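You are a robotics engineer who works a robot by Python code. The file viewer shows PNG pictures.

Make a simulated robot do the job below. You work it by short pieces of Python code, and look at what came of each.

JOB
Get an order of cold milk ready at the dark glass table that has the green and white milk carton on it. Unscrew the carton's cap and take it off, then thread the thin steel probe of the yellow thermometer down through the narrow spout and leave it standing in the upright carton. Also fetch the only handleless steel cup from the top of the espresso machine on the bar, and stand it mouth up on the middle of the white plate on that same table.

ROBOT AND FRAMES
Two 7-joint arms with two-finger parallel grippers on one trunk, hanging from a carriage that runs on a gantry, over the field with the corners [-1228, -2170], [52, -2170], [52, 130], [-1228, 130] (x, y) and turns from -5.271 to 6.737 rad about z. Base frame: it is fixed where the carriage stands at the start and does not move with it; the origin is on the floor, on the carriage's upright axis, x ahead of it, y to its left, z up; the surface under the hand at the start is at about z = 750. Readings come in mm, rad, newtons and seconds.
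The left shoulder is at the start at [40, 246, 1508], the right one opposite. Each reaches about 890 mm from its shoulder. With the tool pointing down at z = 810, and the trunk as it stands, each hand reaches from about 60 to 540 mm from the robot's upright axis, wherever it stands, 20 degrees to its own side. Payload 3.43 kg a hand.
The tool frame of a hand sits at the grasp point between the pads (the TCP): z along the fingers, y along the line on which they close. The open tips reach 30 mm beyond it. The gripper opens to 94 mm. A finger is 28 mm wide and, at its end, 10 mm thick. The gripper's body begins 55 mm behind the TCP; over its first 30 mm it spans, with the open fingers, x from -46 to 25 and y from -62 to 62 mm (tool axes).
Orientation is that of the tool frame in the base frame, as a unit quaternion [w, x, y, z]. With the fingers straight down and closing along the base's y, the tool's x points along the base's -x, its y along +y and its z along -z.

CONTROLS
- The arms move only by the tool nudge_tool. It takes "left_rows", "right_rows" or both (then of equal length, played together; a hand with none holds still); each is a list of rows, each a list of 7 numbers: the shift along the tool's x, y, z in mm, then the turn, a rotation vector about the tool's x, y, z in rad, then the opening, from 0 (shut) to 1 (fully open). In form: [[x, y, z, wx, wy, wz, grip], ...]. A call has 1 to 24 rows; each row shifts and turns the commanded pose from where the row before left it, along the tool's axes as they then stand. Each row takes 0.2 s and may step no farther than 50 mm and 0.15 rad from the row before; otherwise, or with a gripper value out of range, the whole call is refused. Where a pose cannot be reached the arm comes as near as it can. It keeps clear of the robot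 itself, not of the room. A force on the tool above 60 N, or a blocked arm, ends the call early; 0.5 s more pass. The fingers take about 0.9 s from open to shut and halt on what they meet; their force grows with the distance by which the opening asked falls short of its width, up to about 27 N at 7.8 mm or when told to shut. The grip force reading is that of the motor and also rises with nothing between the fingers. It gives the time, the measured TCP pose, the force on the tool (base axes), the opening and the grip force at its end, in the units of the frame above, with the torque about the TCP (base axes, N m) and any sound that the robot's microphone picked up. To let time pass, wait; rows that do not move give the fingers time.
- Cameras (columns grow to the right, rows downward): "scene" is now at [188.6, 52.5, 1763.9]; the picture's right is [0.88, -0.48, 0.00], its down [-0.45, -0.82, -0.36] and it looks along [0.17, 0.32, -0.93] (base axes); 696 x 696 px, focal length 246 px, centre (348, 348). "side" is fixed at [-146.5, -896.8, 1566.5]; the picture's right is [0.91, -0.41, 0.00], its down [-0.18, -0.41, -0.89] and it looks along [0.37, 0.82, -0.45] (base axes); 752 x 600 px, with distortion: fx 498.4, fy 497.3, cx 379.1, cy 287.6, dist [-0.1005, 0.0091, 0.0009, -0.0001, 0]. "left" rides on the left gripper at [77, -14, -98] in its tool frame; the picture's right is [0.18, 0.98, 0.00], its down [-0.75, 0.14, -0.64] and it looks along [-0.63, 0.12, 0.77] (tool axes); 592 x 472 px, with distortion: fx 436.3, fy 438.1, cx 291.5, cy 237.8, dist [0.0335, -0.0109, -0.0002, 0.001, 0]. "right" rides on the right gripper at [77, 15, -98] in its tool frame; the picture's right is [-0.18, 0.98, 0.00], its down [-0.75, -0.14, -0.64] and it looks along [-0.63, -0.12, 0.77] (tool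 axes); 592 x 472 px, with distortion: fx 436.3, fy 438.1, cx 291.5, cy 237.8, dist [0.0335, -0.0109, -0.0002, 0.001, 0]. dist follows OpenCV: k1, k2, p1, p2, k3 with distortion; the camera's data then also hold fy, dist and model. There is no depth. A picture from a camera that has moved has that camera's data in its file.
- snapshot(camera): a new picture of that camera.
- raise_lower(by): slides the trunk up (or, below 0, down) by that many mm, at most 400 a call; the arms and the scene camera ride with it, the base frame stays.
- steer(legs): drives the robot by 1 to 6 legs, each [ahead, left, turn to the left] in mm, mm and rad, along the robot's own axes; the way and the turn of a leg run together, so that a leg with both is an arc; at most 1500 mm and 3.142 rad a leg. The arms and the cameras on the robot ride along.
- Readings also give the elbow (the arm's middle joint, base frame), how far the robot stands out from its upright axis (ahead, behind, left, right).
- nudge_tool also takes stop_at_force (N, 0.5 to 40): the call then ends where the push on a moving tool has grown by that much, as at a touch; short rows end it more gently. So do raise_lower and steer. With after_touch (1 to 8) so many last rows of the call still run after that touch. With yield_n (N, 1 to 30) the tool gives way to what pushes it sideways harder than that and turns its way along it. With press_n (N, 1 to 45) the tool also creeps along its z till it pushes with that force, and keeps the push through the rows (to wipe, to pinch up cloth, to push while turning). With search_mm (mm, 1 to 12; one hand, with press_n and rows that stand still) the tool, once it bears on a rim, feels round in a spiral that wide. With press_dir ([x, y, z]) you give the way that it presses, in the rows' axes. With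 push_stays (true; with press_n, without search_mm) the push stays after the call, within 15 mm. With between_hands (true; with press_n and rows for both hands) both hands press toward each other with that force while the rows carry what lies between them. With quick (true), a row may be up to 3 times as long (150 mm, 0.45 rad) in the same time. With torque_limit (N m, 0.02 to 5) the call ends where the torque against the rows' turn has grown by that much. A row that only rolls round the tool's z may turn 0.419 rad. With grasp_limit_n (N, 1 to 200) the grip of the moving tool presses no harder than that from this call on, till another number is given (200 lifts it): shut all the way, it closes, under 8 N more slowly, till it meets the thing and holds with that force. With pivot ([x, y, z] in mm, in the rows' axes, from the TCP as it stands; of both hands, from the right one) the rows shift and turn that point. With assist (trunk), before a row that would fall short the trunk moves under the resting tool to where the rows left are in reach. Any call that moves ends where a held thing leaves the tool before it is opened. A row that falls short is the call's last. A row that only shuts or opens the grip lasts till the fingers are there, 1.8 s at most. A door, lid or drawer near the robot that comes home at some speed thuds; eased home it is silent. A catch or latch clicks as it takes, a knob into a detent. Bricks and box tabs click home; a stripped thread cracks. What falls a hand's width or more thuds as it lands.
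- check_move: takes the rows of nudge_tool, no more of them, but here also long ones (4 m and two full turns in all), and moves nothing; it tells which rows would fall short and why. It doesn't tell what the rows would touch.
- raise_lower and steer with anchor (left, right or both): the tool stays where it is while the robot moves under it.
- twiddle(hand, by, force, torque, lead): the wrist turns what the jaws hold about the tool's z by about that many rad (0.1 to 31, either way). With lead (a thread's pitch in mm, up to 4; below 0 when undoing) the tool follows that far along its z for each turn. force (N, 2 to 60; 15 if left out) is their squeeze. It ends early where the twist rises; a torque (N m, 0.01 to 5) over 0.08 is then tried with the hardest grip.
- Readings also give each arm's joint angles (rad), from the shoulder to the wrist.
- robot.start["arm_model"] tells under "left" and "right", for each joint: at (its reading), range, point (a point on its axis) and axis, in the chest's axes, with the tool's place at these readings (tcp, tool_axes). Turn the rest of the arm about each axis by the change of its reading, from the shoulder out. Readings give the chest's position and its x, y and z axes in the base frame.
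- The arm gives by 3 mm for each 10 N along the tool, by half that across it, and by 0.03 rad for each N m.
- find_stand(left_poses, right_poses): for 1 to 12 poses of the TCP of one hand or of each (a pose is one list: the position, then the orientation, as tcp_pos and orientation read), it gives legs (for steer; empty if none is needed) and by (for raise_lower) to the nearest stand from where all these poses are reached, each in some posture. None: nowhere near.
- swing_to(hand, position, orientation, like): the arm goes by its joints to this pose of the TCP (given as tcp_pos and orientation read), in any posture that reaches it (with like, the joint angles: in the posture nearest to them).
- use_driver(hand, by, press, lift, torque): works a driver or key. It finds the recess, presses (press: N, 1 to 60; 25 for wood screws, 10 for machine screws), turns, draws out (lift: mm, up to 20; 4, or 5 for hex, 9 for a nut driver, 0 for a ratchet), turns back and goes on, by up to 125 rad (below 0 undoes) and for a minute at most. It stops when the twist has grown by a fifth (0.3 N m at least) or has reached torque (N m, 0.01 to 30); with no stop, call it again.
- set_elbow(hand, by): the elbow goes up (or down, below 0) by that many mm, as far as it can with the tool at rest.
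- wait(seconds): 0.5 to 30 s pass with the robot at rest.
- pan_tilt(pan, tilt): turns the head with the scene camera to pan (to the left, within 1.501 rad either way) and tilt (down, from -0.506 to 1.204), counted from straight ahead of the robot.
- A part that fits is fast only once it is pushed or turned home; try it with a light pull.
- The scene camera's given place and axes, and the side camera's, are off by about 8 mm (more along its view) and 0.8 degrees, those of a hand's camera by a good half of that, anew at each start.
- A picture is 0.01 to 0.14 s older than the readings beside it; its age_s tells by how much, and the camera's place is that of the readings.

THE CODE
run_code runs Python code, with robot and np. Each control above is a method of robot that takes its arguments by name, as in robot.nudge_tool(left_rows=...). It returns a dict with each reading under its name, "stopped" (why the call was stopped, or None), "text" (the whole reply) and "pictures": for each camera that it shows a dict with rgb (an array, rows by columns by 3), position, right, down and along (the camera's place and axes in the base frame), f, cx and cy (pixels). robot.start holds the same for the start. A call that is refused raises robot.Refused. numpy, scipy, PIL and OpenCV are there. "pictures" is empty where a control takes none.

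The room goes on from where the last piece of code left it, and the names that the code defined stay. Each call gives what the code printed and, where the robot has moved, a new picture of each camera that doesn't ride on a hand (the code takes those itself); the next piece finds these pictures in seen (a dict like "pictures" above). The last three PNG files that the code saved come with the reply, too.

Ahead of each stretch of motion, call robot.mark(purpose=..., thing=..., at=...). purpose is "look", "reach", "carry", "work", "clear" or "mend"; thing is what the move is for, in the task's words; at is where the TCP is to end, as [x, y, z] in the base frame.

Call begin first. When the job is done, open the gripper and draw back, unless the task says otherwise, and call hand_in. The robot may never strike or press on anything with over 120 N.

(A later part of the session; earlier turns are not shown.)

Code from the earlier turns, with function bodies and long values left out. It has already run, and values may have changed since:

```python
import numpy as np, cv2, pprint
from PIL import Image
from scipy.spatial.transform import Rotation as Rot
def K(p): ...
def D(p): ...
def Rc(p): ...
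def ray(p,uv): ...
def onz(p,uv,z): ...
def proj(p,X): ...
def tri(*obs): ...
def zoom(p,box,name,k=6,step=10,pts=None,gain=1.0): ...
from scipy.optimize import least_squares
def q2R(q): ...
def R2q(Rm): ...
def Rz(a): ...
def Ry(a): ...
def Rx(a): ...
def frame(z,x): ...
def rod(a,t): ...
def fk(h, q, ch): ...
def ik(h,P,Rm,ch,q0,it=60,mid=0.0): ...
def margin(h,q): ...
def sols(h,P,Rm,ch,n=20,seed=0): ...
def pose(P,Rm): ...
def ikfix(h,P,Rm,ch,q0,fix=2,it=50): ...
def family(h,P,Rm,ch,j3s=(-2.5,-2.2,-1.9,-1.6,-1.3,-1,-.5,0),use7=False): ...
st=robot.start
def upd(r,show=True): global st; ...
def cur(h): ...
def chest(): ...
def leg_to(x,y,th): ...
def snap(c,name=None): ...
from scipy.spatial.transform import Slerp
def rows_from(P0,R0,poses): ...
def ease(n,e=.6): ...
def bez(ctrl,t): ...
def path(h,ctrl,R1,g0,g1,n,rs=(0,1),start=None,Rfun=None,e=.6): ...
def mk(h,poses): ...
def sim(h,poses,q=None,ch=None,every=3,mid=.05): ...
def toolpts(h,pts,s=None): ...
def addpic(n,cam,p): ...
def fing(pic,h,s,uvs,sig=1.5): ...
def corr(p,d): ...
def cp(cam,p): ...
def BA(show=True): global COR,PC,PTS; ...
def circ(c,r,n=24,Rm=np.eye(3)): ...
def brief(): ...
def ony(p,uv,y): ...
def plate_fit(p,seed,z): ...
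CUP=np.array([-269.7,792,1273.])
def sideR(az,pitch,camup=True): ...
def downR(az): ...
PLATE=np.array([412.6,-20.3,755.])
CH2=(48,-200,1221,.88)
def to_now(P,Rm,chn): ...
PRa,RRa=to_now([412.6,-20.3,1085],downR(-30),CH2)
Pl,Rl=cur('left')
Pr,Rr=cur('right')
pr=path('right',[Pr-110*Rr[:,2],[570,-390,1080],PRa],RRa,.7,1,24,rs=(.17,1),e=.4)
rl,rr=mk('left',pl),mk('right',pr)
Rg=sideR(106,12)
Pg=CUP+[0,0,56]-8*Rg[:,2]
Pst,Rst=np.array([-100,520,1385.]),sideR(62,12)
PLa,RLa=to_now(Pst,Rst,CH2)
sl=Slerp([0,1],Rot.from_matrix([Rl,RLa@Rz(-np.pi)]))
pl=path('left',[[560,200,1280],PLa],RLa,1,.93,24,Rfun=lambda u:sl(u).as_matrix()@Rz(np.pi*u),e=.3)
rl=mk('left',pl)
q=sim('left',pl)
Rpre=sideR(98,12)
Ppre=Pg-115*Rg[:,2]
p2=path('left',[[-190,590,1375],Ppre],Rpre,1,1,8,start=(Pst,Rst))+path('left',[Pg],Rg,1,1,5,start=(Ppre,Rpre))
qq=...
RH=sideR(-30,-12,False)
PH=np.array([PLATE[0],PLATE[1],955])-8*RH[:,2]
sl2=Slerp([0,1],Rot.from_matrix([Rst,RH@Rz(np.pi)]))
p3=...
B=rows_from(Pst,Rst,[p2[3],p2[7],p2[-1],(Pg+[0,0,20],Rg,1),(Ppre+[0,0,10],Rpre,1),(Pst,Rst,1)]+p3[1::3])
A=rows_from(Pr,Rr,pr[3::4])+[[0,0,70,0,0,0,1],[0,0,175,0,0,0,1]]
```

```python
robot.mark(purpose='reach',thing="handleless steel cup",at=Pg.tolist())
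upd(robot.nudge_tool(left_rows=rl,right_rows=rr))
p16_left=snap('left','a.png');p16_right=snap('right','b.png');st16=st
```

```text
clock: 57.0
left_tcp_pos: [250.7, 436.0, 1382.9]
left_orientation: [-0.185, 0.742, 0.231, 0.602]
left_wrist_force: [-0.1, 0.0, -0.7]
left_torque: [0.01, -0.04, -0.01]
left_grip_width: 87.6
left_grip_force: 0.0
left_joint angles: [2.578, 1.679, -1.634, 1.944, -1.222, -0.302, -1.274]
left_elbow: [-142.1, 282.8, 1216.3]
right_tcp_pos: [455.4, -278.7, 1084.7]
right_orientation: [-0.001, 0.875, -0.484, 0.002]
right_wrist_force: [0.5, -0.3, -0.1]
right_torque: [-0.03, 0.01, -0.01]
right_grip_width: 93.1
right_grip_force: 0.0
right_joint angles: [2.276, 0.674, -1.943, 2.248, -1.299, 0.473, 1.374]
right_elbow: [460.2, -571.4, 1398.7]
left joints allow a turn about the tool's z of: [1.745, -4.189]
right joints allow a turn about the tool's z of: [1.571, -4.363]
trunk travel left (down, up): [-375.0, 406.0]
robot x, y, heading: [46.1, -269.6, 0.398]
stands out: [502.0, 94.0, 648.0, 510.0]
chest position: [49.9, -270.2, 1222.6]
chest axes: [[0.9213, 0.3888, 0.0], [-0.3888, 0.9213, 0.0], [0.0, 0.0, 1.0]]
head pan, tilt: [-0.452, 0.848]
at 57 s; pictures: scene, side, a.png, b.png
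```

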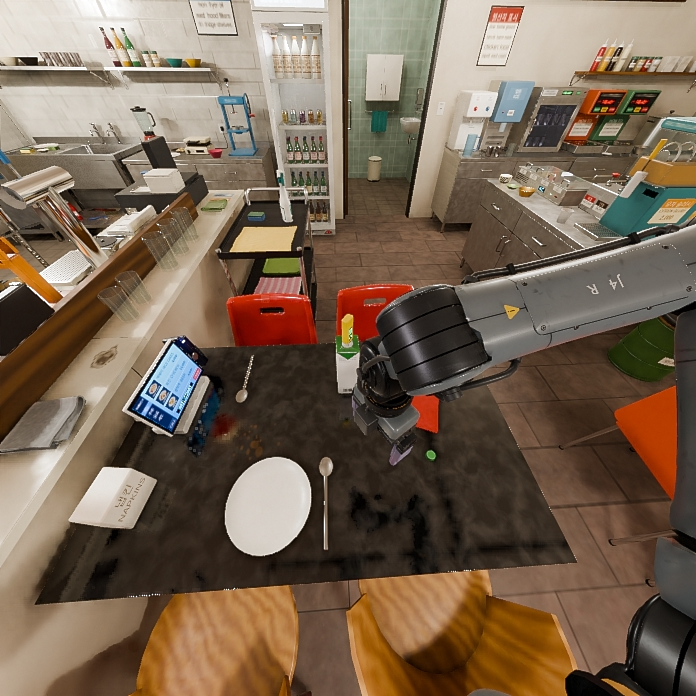

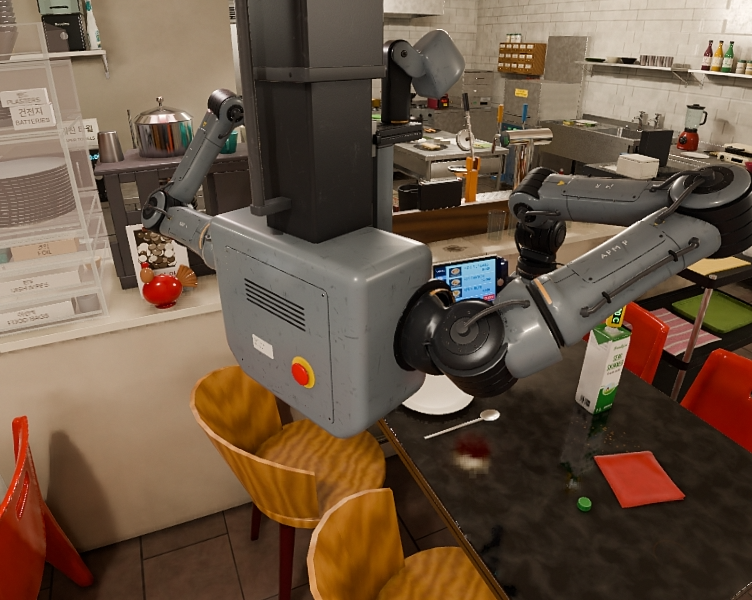

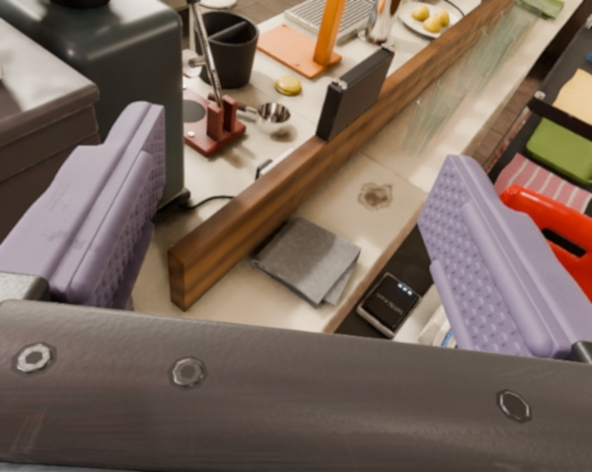

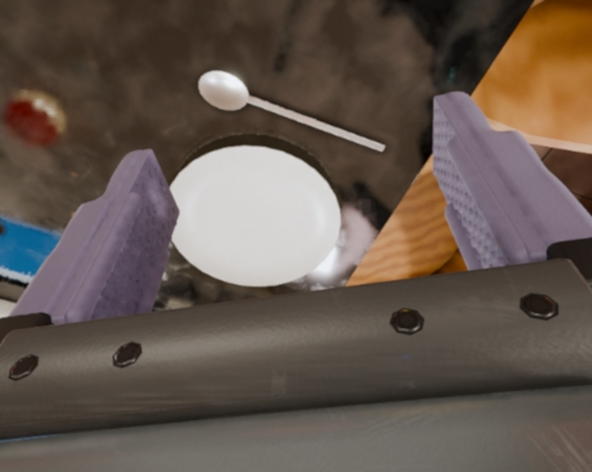

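```python
lg=leg_to(47,-200,.88);print(lg)
upd(robot.steer(legs=[lg]),False);brief()
if not st['stopped']:
    upd(robot.pan_tilt(pan=.52,tilt=.72))
p17_left=snap('left','a.png');p17_right=snap('right','b.png');p17_scene=snap('scene');st17=st
zoom(p17_scene,(0,90,300,330),'c.png',3,20,proj(cp('scene',p17_scene),[PTS['cuptop'],PTS['knob'],PTS['mcorner']]))
```

```text
[42.64297335765448, 55.86990949750239, 0.482]
left [-103.0, 518.3, 1382.9] [-0.324, 0.665, 0.402, 0.54] F [1.2, 0.3, -0.5]  T [0.0, -0.02, -0.01] w 87.6 gf 0.1 q [2.578, 1.679, -1.634, 1.944, -1.222, -0.302, -1.274]
right [409.7, -20.1, 1084.7] [-0.002, 0.965, -0.261, 0.0] F [-0.7, -0.6, 0.6]  T [-0.01, 0.01, 0.02] w 93.1 gf 0.0 q [2.274, 0.674, -1.941, 2.246, -1.299, 0.473, 1.375]
stopped None clock 58.8 chest [  46.1   -201.4   1222.8      0.881] []
clock: 60.5
left_tcp_pos: [-103.5, 518.7, 1382.9]
left_orientation: [-0.323, 0.666, 0.401, 0.54]
left_wrist_force: [-0.3, 0.4, 0.4]
left_torque: [-0.01, -0.02, 0.01]
left_grip_width: 87.6
left_grip_force: 0.1
left_joint angles: [2.578, 1.679, -1.634, 1.944, -1.222, -0.302, -1.274]
left_elbow: [-381.1, 205.4, 1219.4]
right_tcp_pos: [409.7, -18.6, 1084.6]
right_orientation: [-0.002, 0.966, -0.26, 0.0]
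right_wrist_force: [0.8, -0.2, 0.4]
right_torque: [0.02, 0.01, 0.01]
right_grip_width: 93.1
right_grip_force: 0.1
right_joint angles: [2.274, 0.674, -1.941, 2.248, -1.299, 0.473, 1.375]
right_elbow: [547.7, -275.7, 1396.5]
trunk travel left (down, up): [-376.0, 405.0]
robot x, y, heading: [44.7, -201.9, 0.884]
stands out: [502.0, 94.0, 648.0, 510.0]
chest position: [45.7, -200.9, 1222.8]
chest axes: [[0.6363, 0.7715, 0.0], [-0.7715, 0.6363, 0.0], [0.0, 0.0, 1.0]]
head pan, tilt: [0.522, 0.719]
at 60 s; pictures: scene, side, a.png, b.png, c.png
```

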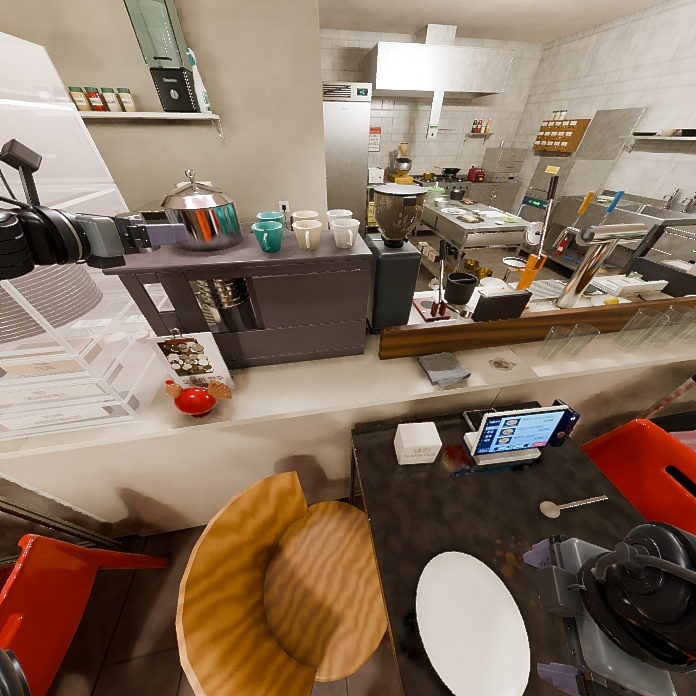

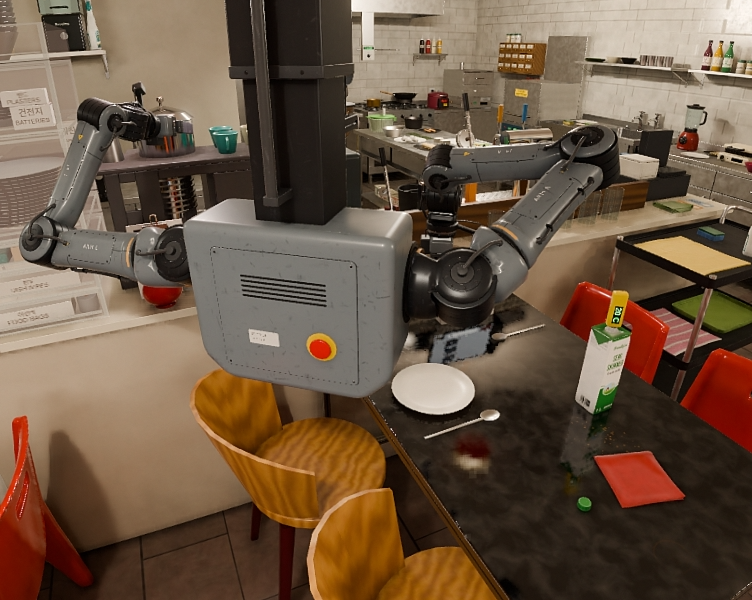

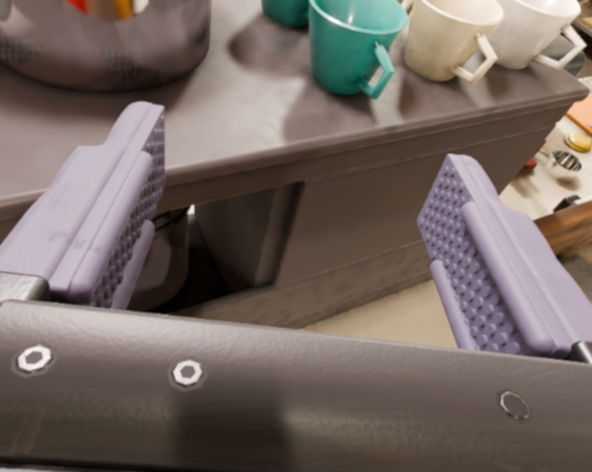

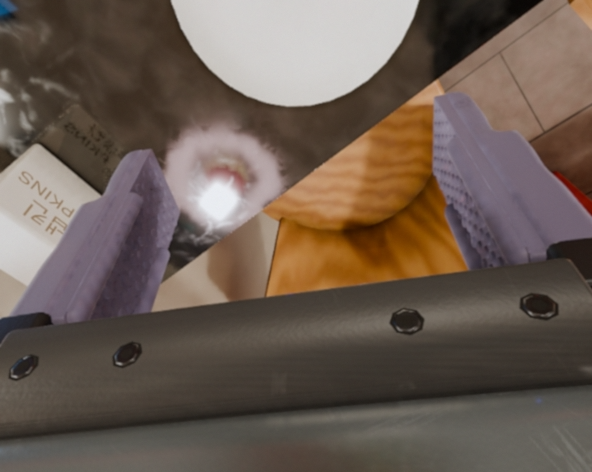

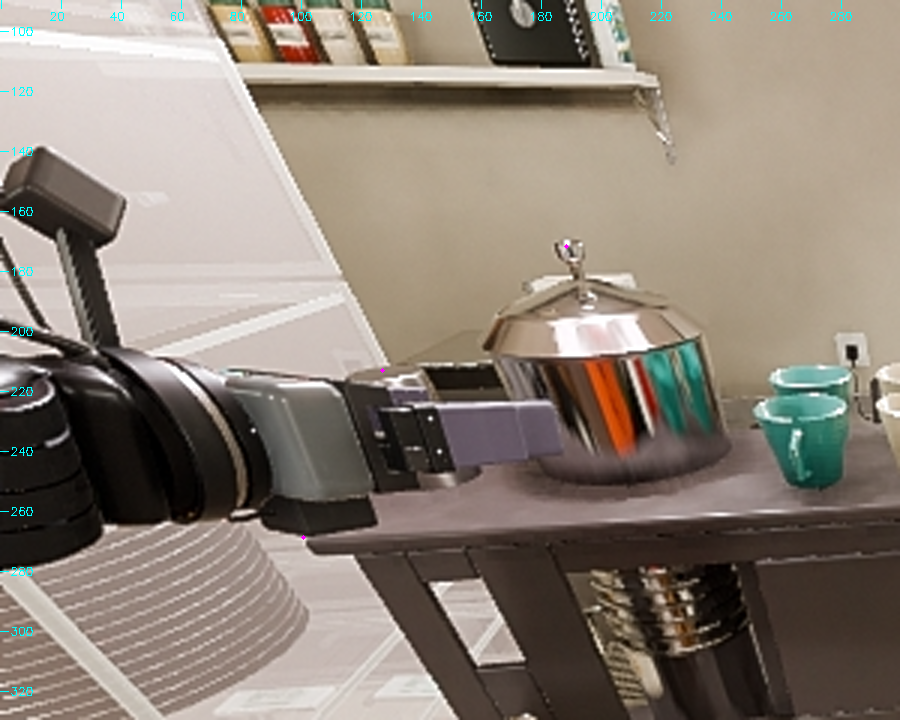

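```python
Rpre=sideR(100,12);Ppre=Pg-110*Rg[:,2]+[3,0,0]
pl=path('left',[[-185,590,1375],Ppre],Rpre,.93,.93,9)
rl=mk('left',pl);c=robot.check_move(left_rows=rl)['text'];print(c)
if c.startswith('every'):
    upd(robot.nudge_tool(left_rows=rl),False);brief();print(st['left_elbow'],fk('left',st['left_joint angles'],chest())[2].round())
    p18_left=snap('left','a.png');p18_scene=snap('scene');st18=st
    pts=np.r_[circ(CUP,35),circ(CUP+[0,0,82],26)]
    zoom(p18_left,(100,0,440,220),'b.png',3,20,proj(cp('left',p18_left),pts))
    zoom(p18_scene,(0,130,220,310),'c.png',4,20,proj(cp('scene',p18_scene),pts[::2]))
```

```text
left 9 max step 30.4 0.096
every row is in reach
left [-234.4, 681.8, 1354.5] [-0.482, 0.499, 0.596, 0.404] F [0.5, -0.1, 0.3]  T [0.02, -0.03, 0.0] w 87.6 gf 0.0 q [2.293, 1.522, -1.674, 1.461, -0.888, -0.798, -1.398]
right [409.6, -18.7, 1084.5] [-0.002, 0.966, -0.26, 0.0] F [-0.1, -0.7, -0.2]  T [0.01, -0.02, 0.0] w 93.1 gf 0.1 q [2.274, 0.674, -1.941, 2.248, -1.299, 0.473, 1.375]
stopped None clock 62.7 chest [  45.6   -201.    1222.8      0.881] []
[-355.9, 232.1, 1251.9] [[ -63.  -60. 1223.]
 [-119.  -13. 1223.]
 [-195.   54. 1226.]
 [-355.  230. 1252.]
 [-247.  437. 1415.]
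 [-202.  497. 1394.]
 [-211.  550. 1383.]]
at 63 s; pictures: scene, side, a.png, b.png, c.png
```

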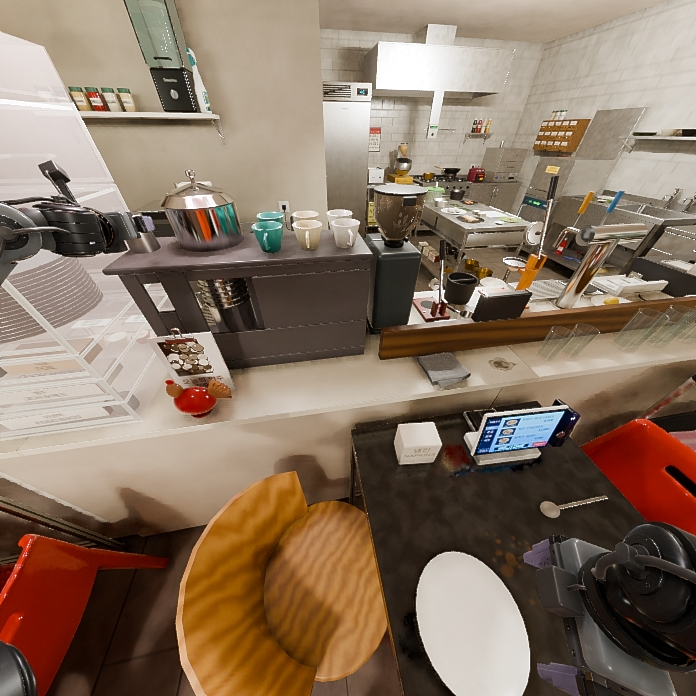

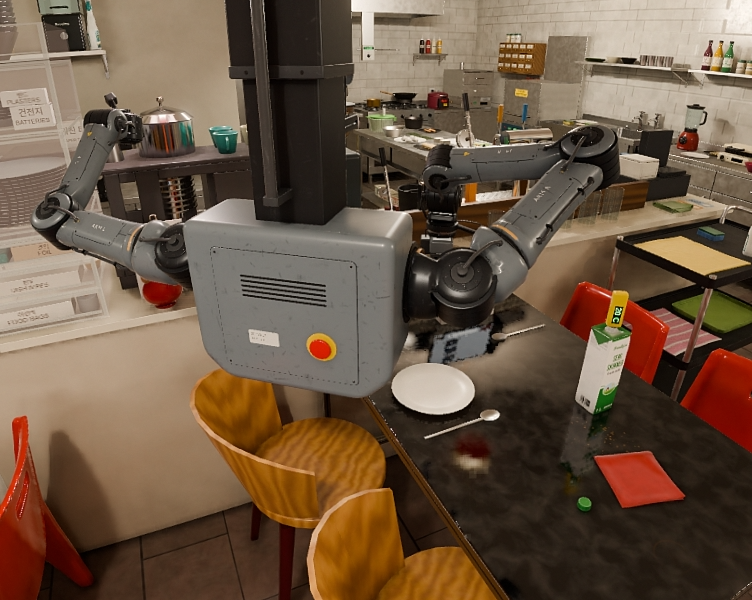

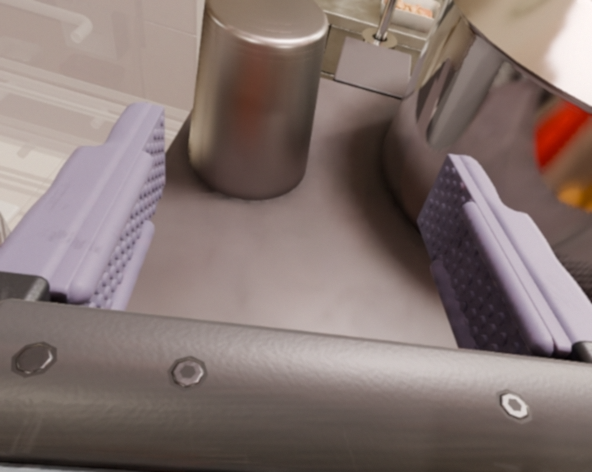

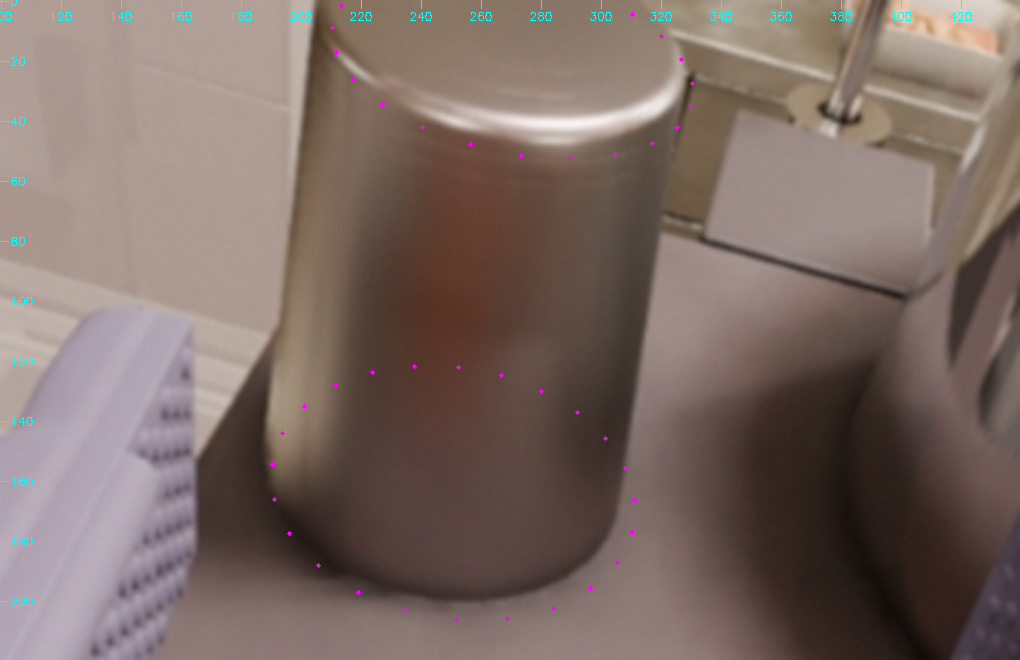

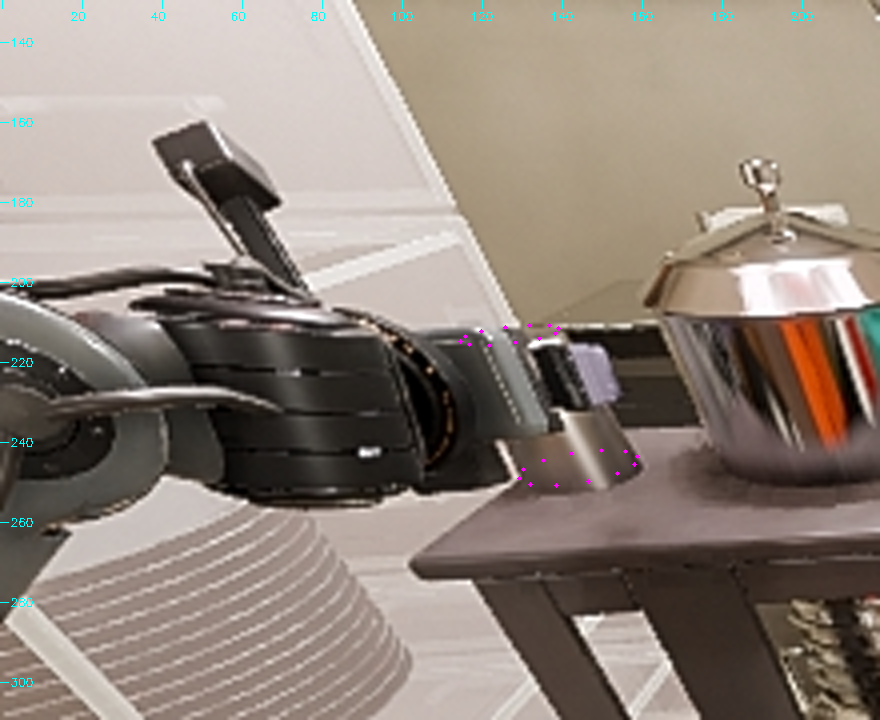

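```python
q=cp('left',p18_left)
def cfit(q,uvs,z,r=None):
    X=np.array([onz(q,uv,z)[:2] for uv in uvs])
    if r: s=least_squares(lambda v:np.linalg.norm(X-v[:2],axis=1)-r,X.mean(0)+.5*r*(lambda d:d/np.linalg.norm(d))(X.mean(0)-q['position'][:2]))
    else: s=least_squares(lambda v:np.linalg.norm(X-v[:2],axis=1)-v[2],[*X.mean(0),30])
    return s.x.round(1),s.fun.round(1)
b=[(188,148),(195,174),(215,191),(255,199),(285,193),(302,179)];t_=[(205,12),(230,37),(275,48.5),(315,42),(328,25)]
print(cfit(q,b,1273),cfit(q,t_,1354))
c1=(cfit(q,b,1273)[0][:2]+cfit(q,t_,1354)[0][:2])/2
CUP=np.array([*c1,1273.]);print(CUP)
Rg=sideR(105,11);Pg=CUP+[0,0,54]-8*Rg[:,2]
pl=path('left',[Pg-60*Rg[:,2],Pg],Rg,.93,.9,8,rs=(0,.6))
rl=mk('left',pl);c=robot.check_move(left_rows=rl)['text'];print(c);sim('left',pl)
if c.startswith('every') and np.linalg.norm(c1-[-271,796])<8:
    upd(robot.nudge_tool(left_rows=rl),False);brief();print(st['left_elbow'],fk('left',st['left_joint angles'],chest())[2].round())
    p19_left=snap('left','a.png');p19_scene=snap('scene');st19=st
    pts=np.r_[circ(CUP,35),circ(CUP+[0,0,81],26)]
    zoom(p19_left,(120,20,470,340),'b.png',3,20,proj(cp('left',p19_left),pts))
    zoom(p19_scene,(0,130,220,310),'c.png',4,20)
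```

```text
(array([-273. ,  795.3,   34.5]), array([-0.2,  0. ,  0.5, -0.5, -0.1,  0.2])) (array([-272.9,  796.4,   27.3]), array([-0.3,  0.5, -0.1, -0.5,  0.4]))
[-272.95  795.85 1273.  ]
left 8 max step 18.6 0.023
every row is in reach
0 [-238.  689. 1352.] [ 2.25  1.51 -1.65  1.43 -0.85 -0.79 -1.42] err 0.0 0.0 elb [-352.  233. 1253.] w [-203.  507. 1392.]
3 [-254.  733. 1341.] [ 2.11  1.44 -1.61  1.24 -0.68 -0.77 -1.51] err 0.0 0.0 elb [-333.  248. 1261.] w [-208.  552. 1378.]
6 [-269.  780. 1330.] [ 2.01  1.33 -1.58  0.98 -0.54 -0.65 -1.6 ] err 0.0 0.0 elb [-302.  269. 1270.] w [-220.  600. 1367.]
7 [-271.  788. 1329.] [ 1.99  1.3  -1.57  0.93 -0.52 -0.62 -1.62] err 0.0 0.0 elb [-294.  274. 1272.] w [-223.  608. 1365.]
left [-269.1, 787.3, 1328.7] [-0.504, 0.47, 0.613, 0.387] F [-0.1, 0.1, 0.2]  T [0.02, -0.01, 0.05] w 84.5 gf 0.0 q [2.112, 1.3, -1.745, 0.941, -0.538, -0.602, -1.545]
right [409.5, -18.7, 1084.5] [-0.002, 0.966, -0.26, 0.0] F [-0.4, 0.2, 0.5]  T [0.03, -0.01, 0.04] w 93.1 gf 0.0 q [2.274, 0.674, -1.941, 2.248, -1.299, 0.473, 1.375]
stopped None clock 64.8 chest [  45.6   -201.    1222.8      0.881] []
[-298.6, 272.9, 1281.2] [[ -63.  -60. 1223.]
 [-119.  -13. 1223.]
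 [-180.   67. 1237.]
 [-297.  271. 1280.]
 [-248.  534. 1378.]
 [-222.  606. 1365.]
 [-236.  658. 1354.]]
at 65 s; pictures: scene, side, a.png, b.png, c.png
```

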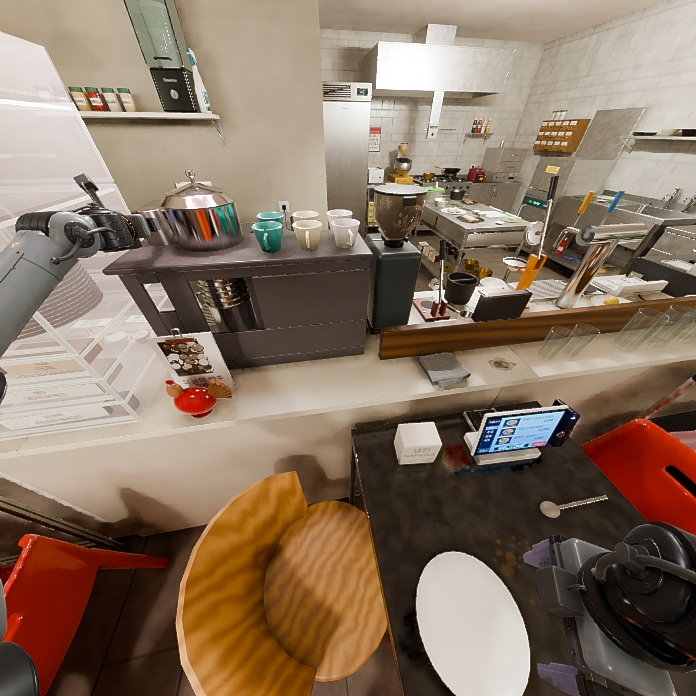

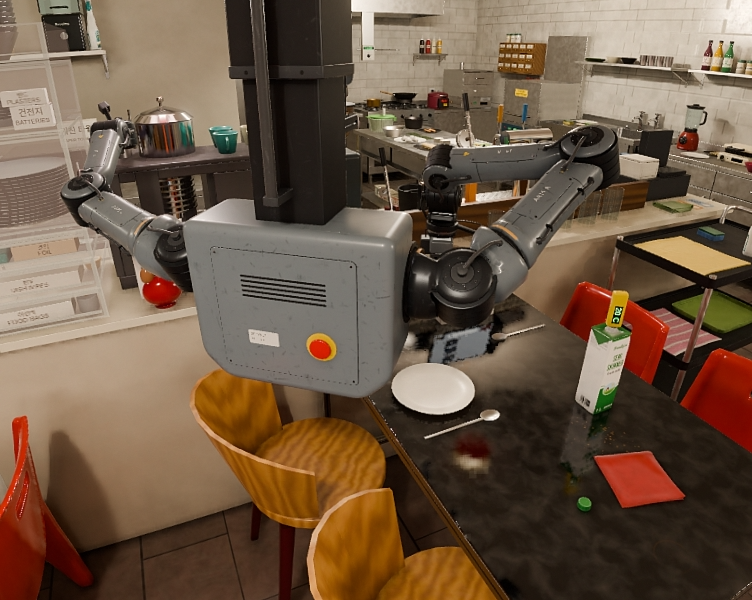

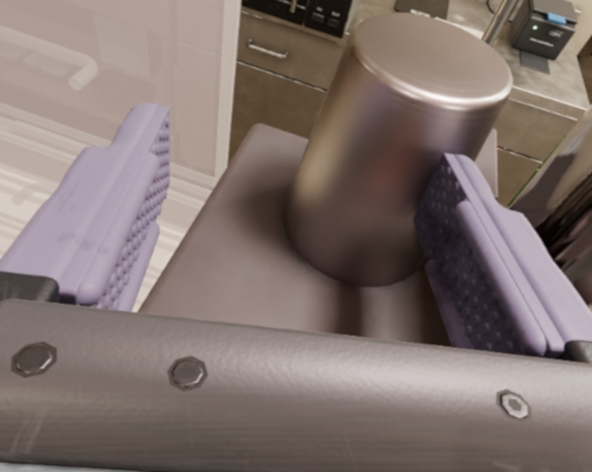

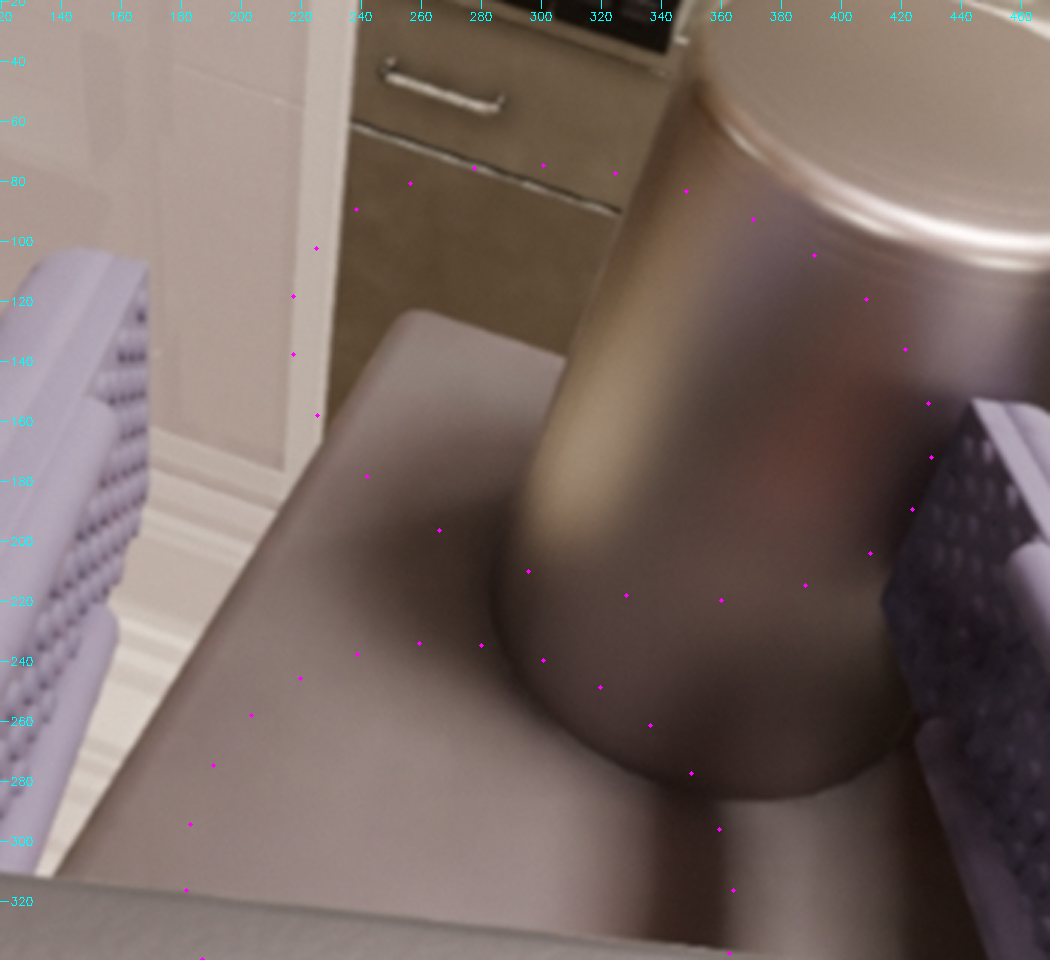

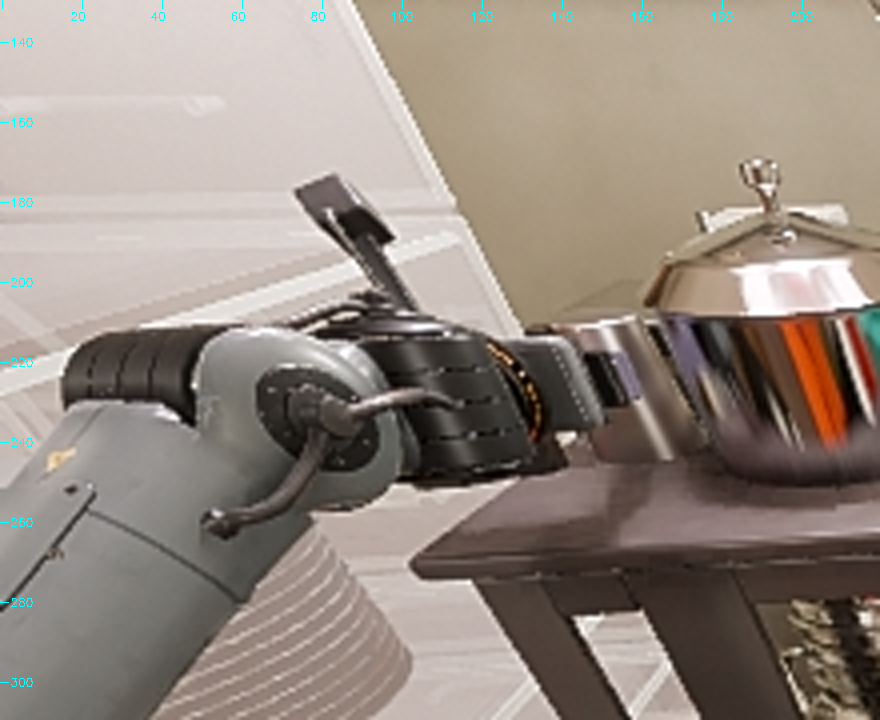

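```python
print(st['text'])
p20_left=snap('left');q=cp('left',p20_left)
zoom(p20_left,(240,0,560,320),'a.png',3,20,gain=1.3)
b=[(284,218),(291,243),(312,266),(345,282),(375,286),(405,277)];t_=[(350,48),(375,77),(420,104),(465,112),(500,102),(513,80)]
print(cfit(q,b,1273),cfit(q,t_,1354))
sd=snap('side')
A_=cv2.resize(p0_side['rgb'][0:340,0:210],None,fx=2.5,fy=2.5,interpolation=cv2.INTER_CUBIC);B_=cv2.resize(sd['rgb'][0:340,0:210],None,fx=2.5,fy=2.5,interpolation=cv2.INTER_CUBIC)
Image.fromarray(np.hstack([A_,B_])).save('b.png')
sc=snap('scene')
A_=cv2.resize(p18_scene['rgb'][160:290,90:260],None,fx=4,fy=4,interpolation=cv2.INTER_CUBIC);B_=cv2.resize(sc['rgb'][160:290,90:260],None,fx=4,fy=4,interpolation=cv2.INTER_CUBIC)
Image.fromarray(np.vstack([A_,B_])).save('c.png')
print(np.array(rl).round(3))
```

```text
clock: 64.8
left_tcp_pos: [-269.1, 787.3, 1328.7]
left_orientation: [-0.504, 0.47, 0.613, 0.387]
left_wrist_force: [-0.1, 0.1, 0.2]
left_torque: [0.02, -0.01, 0.05]
left_grip_width: 84.5
left_grip_force: 0.0
left_joint angles: [2.112, 1.3, -1.745, 0.941, -0.538, -0.602, -1.545]
left_elbow: [-298.6, 272.9, 1281.2]
right_tcp_pos: [409.5, -18.7, 1084.5]
right_orientation: [-0.002, 0.966, -0.26, 0.0]
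right_wrist_force: [-0.4, 0.2, 0.5]
right_torque: [0.03, -0.01, 0.04]
right_grip_width: 93.1
right_grip_force: 0.0
right_joint angles: [2.274, 0.674, -1.941, 2.248, -1.299, 0.473, 1.375]
right_elbow: [547.7, -274.2, 1399.4]
left joints allow a turn about the tool's z of: [1.745, -6.283]
trunk travel left (down, up): [-376.0, 405.0]
robot x, y, heading: [44.7, -201.9, 0.884]
stands out: [622.0, 94.0, 928.0, 510.0]
chest position: [45.6, -201.0, 1222.8]
chest axes: [[0.6363, 0.7714, -0.0001], [-0.7714, 0.6363, 0.0], [0.0001, 0.0001, 1.0]]
head pan, tilt: [0.522, 0.719]
(array([-252.3,  850.1,   32.9]), array([-0.1,  0.2,  0.1, -0.2,  0. ,  0. ])) (array([-251.7,  850.6,   26.5]), array([ 0.2, -0.7,  0.8,  0.3, -1. ,  0.4]))
[[-0.465 -1.816  8.277  0.011  0.002 -0.002  0.928]
 [-0.651 -2.526 13.034  0.016  0.004 -0.003  0.924]
 [-0.692 -2.579 16.388  0.02   0.004 -0.004  0.92 ]
 [-0.624 -2.095 18.265  0.022  0.005 -0.004  0.915]
 [-0.494 -1.296 18.556  0.014  0.003 -0.003  0.91 ]
 [-0.317 -0.602 17.156  0.     0.     0.     0.906]
 [-0.129 -0.245 14.003  0.     0.     0.     0.902]
 [-0.023 -0.044  9.066  0.     0.     0.     0.9  ]]
at 65 s; pictures: a.png, b.png, c.png
```

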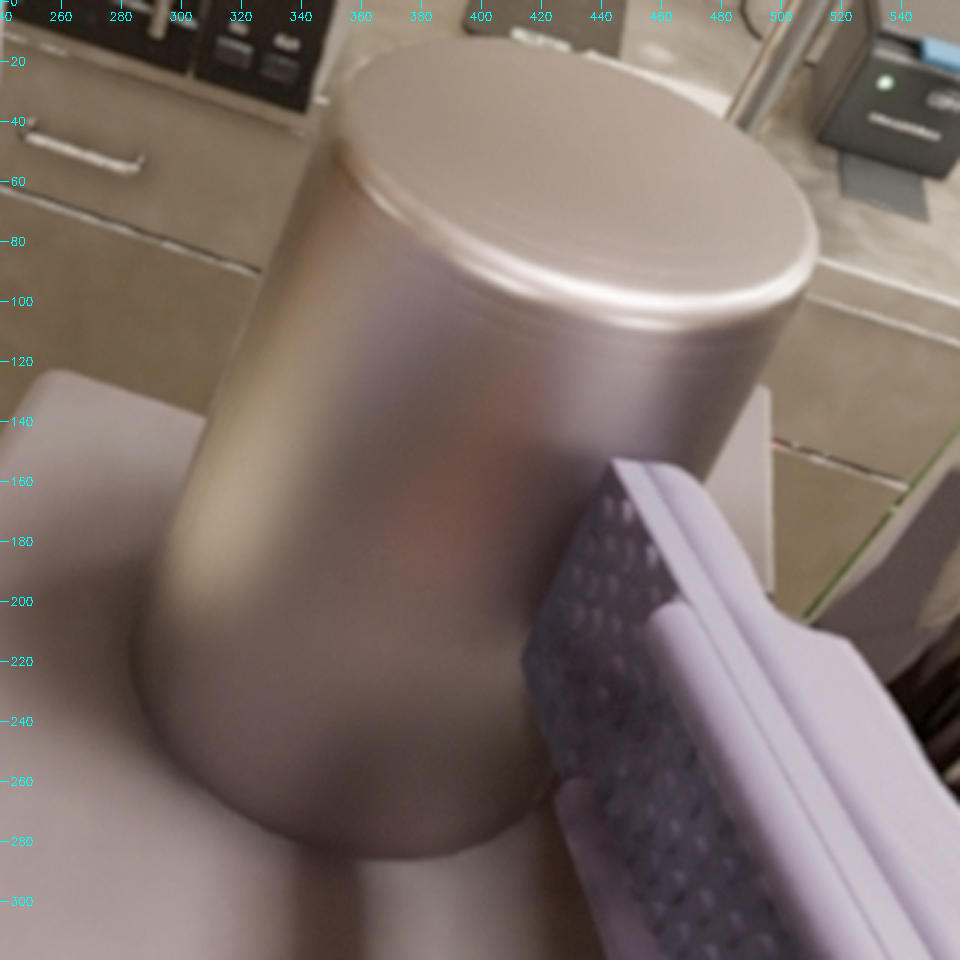

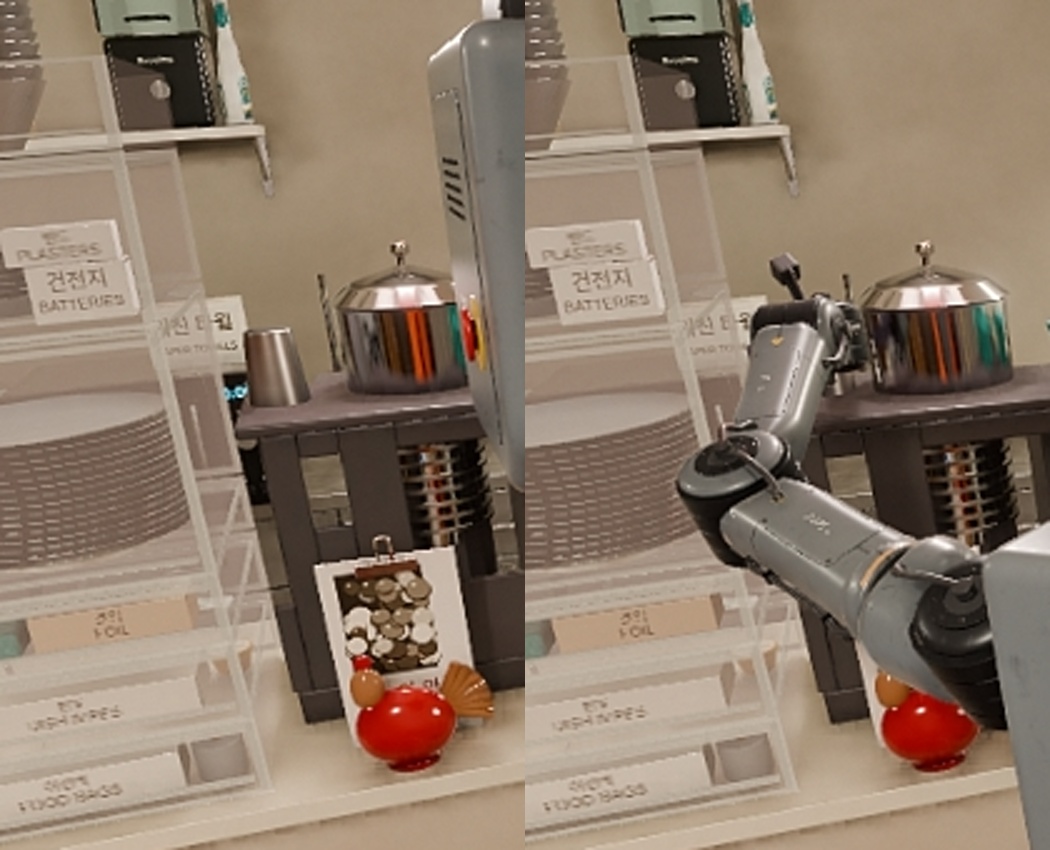

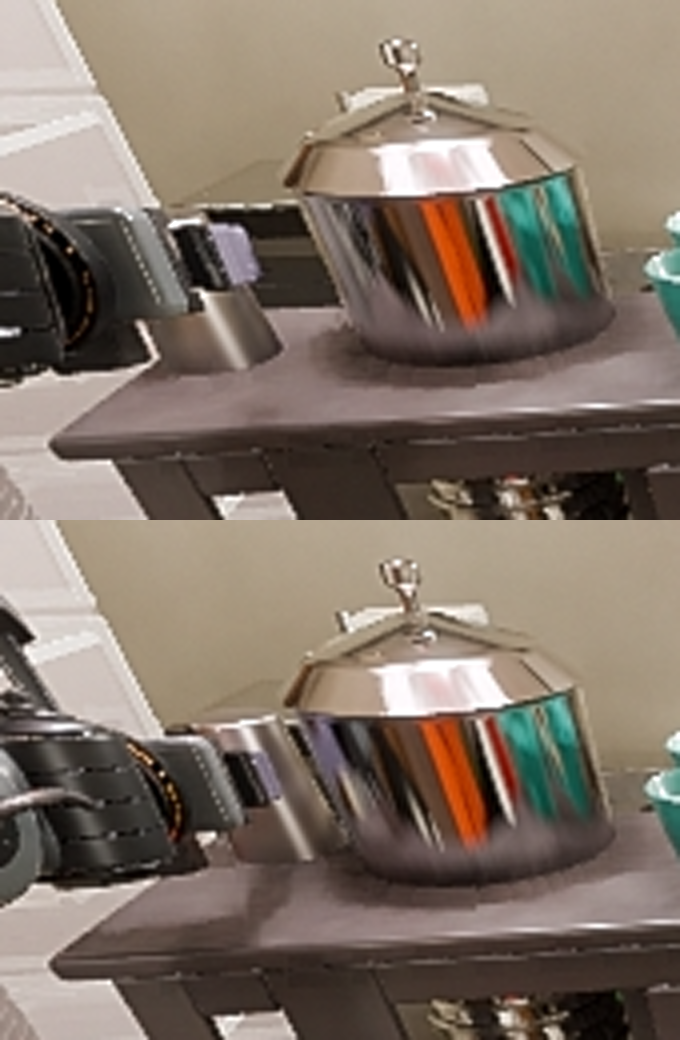

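```python
q18,q19=cp('left',p18_left),cp('left',p20_left)
# finger thickness from the hand picture
P,Rm=cur('left')
def ontool(q,uv,P,Rm,ax,val):
    o,d=ray(q,uv);o=Rm.T@(o-P);d=Rm.T@d;return (o+d*(val-o[ax])/d[ax]).round(1)
for uv in [(444,153),(472,158),(497,203),(521,213),(560,275),(590,338)]: print(uv,ontool(q19,uv,P,Rm,0,14))
DOME=np.array([-105,831.])
pts=np.r_[circ([*DOME,1273],87,60),circ([*DOME,1330],87,60),circ([*DOME,1375],87,60)]
wall=[[-348,930,z] for z in range(1150,1420,15)]
zoom(p18_left,(140,0,592,300),'a.png',2,20,proj(q18,np.r_[pts,wall]),gain=1.4)
zoom(p20_left,(140,0,592,360),'b.png',2,20,proj(q19,np.r_[pts,wall,circ([-252,850.4,1273],33.5),circ([-252,850.4,1354],26.5)]),gain=1.4)
zoom(p17_left,(0,0,300,150),'c.png',3,20,proj(cp('left',p17_left),pts),gain=1.2)
for az in (88,92):
    R_=sideR(az,11);P_=np.array([-252,850.4,1331])-14*R_[:,2]
    q_,e,a,pp=ik('left',P_,R_,chest(),st['left_joint angles']);print(az,q_.round(2),e,pp[3:6].round())
```

```text
(444, 153) [14.  41.8 32.5]
(472, 158) [14.  51.1 32.1]
(497, 203) [14.  50.   7.2]
(521, 213) [14.  55.6  3.9]
(560, 275) [ 14.   54.7 -19.9]
(590, 338) [ 14.   51.8 -37.8]
88 [ 2.03  1.   -1.76  0.26 -0.49  0.06 -1.71] 0.02652257642531936 [[-203.  304. 1310.]
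 [-257.  574. 1385.]
 [-259.  650. 1370.]]
92 [ 2.03  1.04 -1.75  0.38 -0.48 -0.09 -1.68] 0.01084846108580893 [[-217.  302. 1306.]
 [-249.  574. 1384.]
 [-245.  650. 1370.]]
at 65 s; pictures: a.png, b.png, c.png
```

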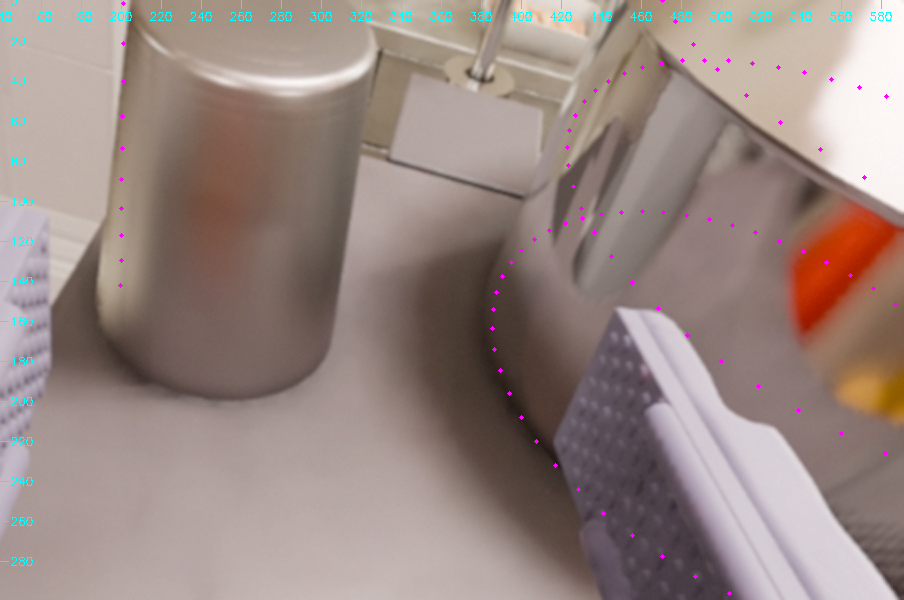

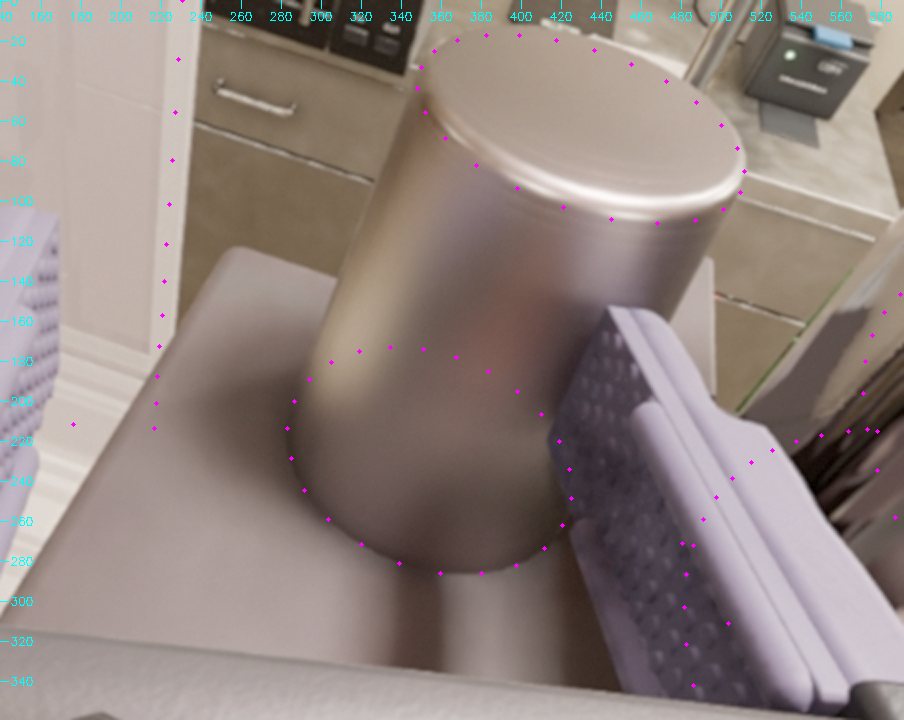

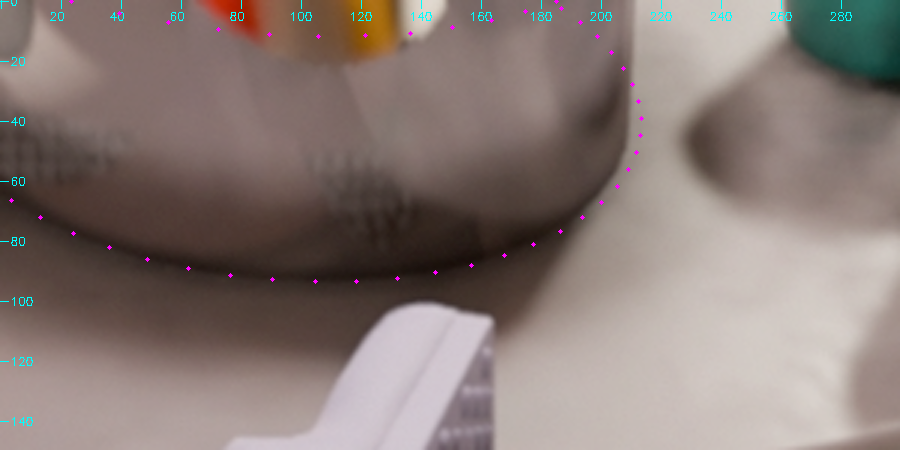

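```python
CUP=np.array([-252,850.4,1273.])
Rg=sideR(89,11);Pg=CUP+[-1.2,0,57]-15*Rg[:,2]
P1=Pg-44*Rg[:,2]
pl=path('left',[P1],Rg,.9,.79,6,e=.4)
rl=mk('left',pl);c=robot.check_move(left_rows=rl+[[0,0,46,0,0,0,.79]])['text'];print(c);sim('left',pl)
if c.startswith('every'):
    robot.mark(purpose='mend',thing="handleless steel cup",at=Pg.tolist())
    upd(robot.nudge_tool(left_rows=rl,stop_at_force=5),False);brief()
    p21_left=snap('left','a.png');st21=st;q=cp('left',p21_left)
    pts=np.r_[circ(CUP,33.5),circ(CUP+[0,0,81],26.5),circ([*DOME,1273],89,60),circ([*DOME,1330],89,60)]
    zoom(p21_left,(120,0,592,360),'b.png',2,20,proj(q,pts),gain=1.3)
    P,Rm=cur('left');print(Rm.T@(CUP+[0,0,57]-P))
```

```text
left 6 max step 4.0 0.055
every row is in reach
0 [-267.  788. 1330.] [ 2.09  1.3  -1.71  0.93 -0.54 -0.56 -1.57] err 0.0 0.0 elb [-297.  271. 1279.] w [-225.  606. 1367.]
3 [-259.  791. 1337.] [ 2.06  1.31 -1.62  0.89 -0.56 -0.39 -1.68] err 0.0 0.0 elb [-300.  270. 1277.] w [-246.  605. 1374.]
5 [-254.  792. 1341.] [ 2.05  1.31 -1.57  0.85 -0.58 -0.29 -1.73] err 0.0 0.0 elb [-298.  271. 1277.] w [-257.  606. 1378.]
left [-255.1, 792.6, 1341.1] [-0.447, 0.548, 0.54, 0.456] F [-0.4, -0.2, 0.1]  T [-0.04, 0.0, 0.01] w 75.7 gf 0.0 q [2.135, 1.309, -1.703, 0.857, -0.562, -0.267, -1.682]
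right [409.7, -18.5, 1084.6] [-0.002, 0.965, -0.261, 0.0] F [-0.2, 0.3, -0.5]  T [0.0, 0.0, -0.02] w 93.1 gf 0.1 q [2.274, 0.674, -1.941, 2.248, -1.299, 0.473, 1.375]
stopped None clock 66.4 chest [  45.    -200.6   1222.2      0.881] []
[-0.259  2.098 58.9  ]
at 66 s; pictures: scene, side, a.png, b.png
```

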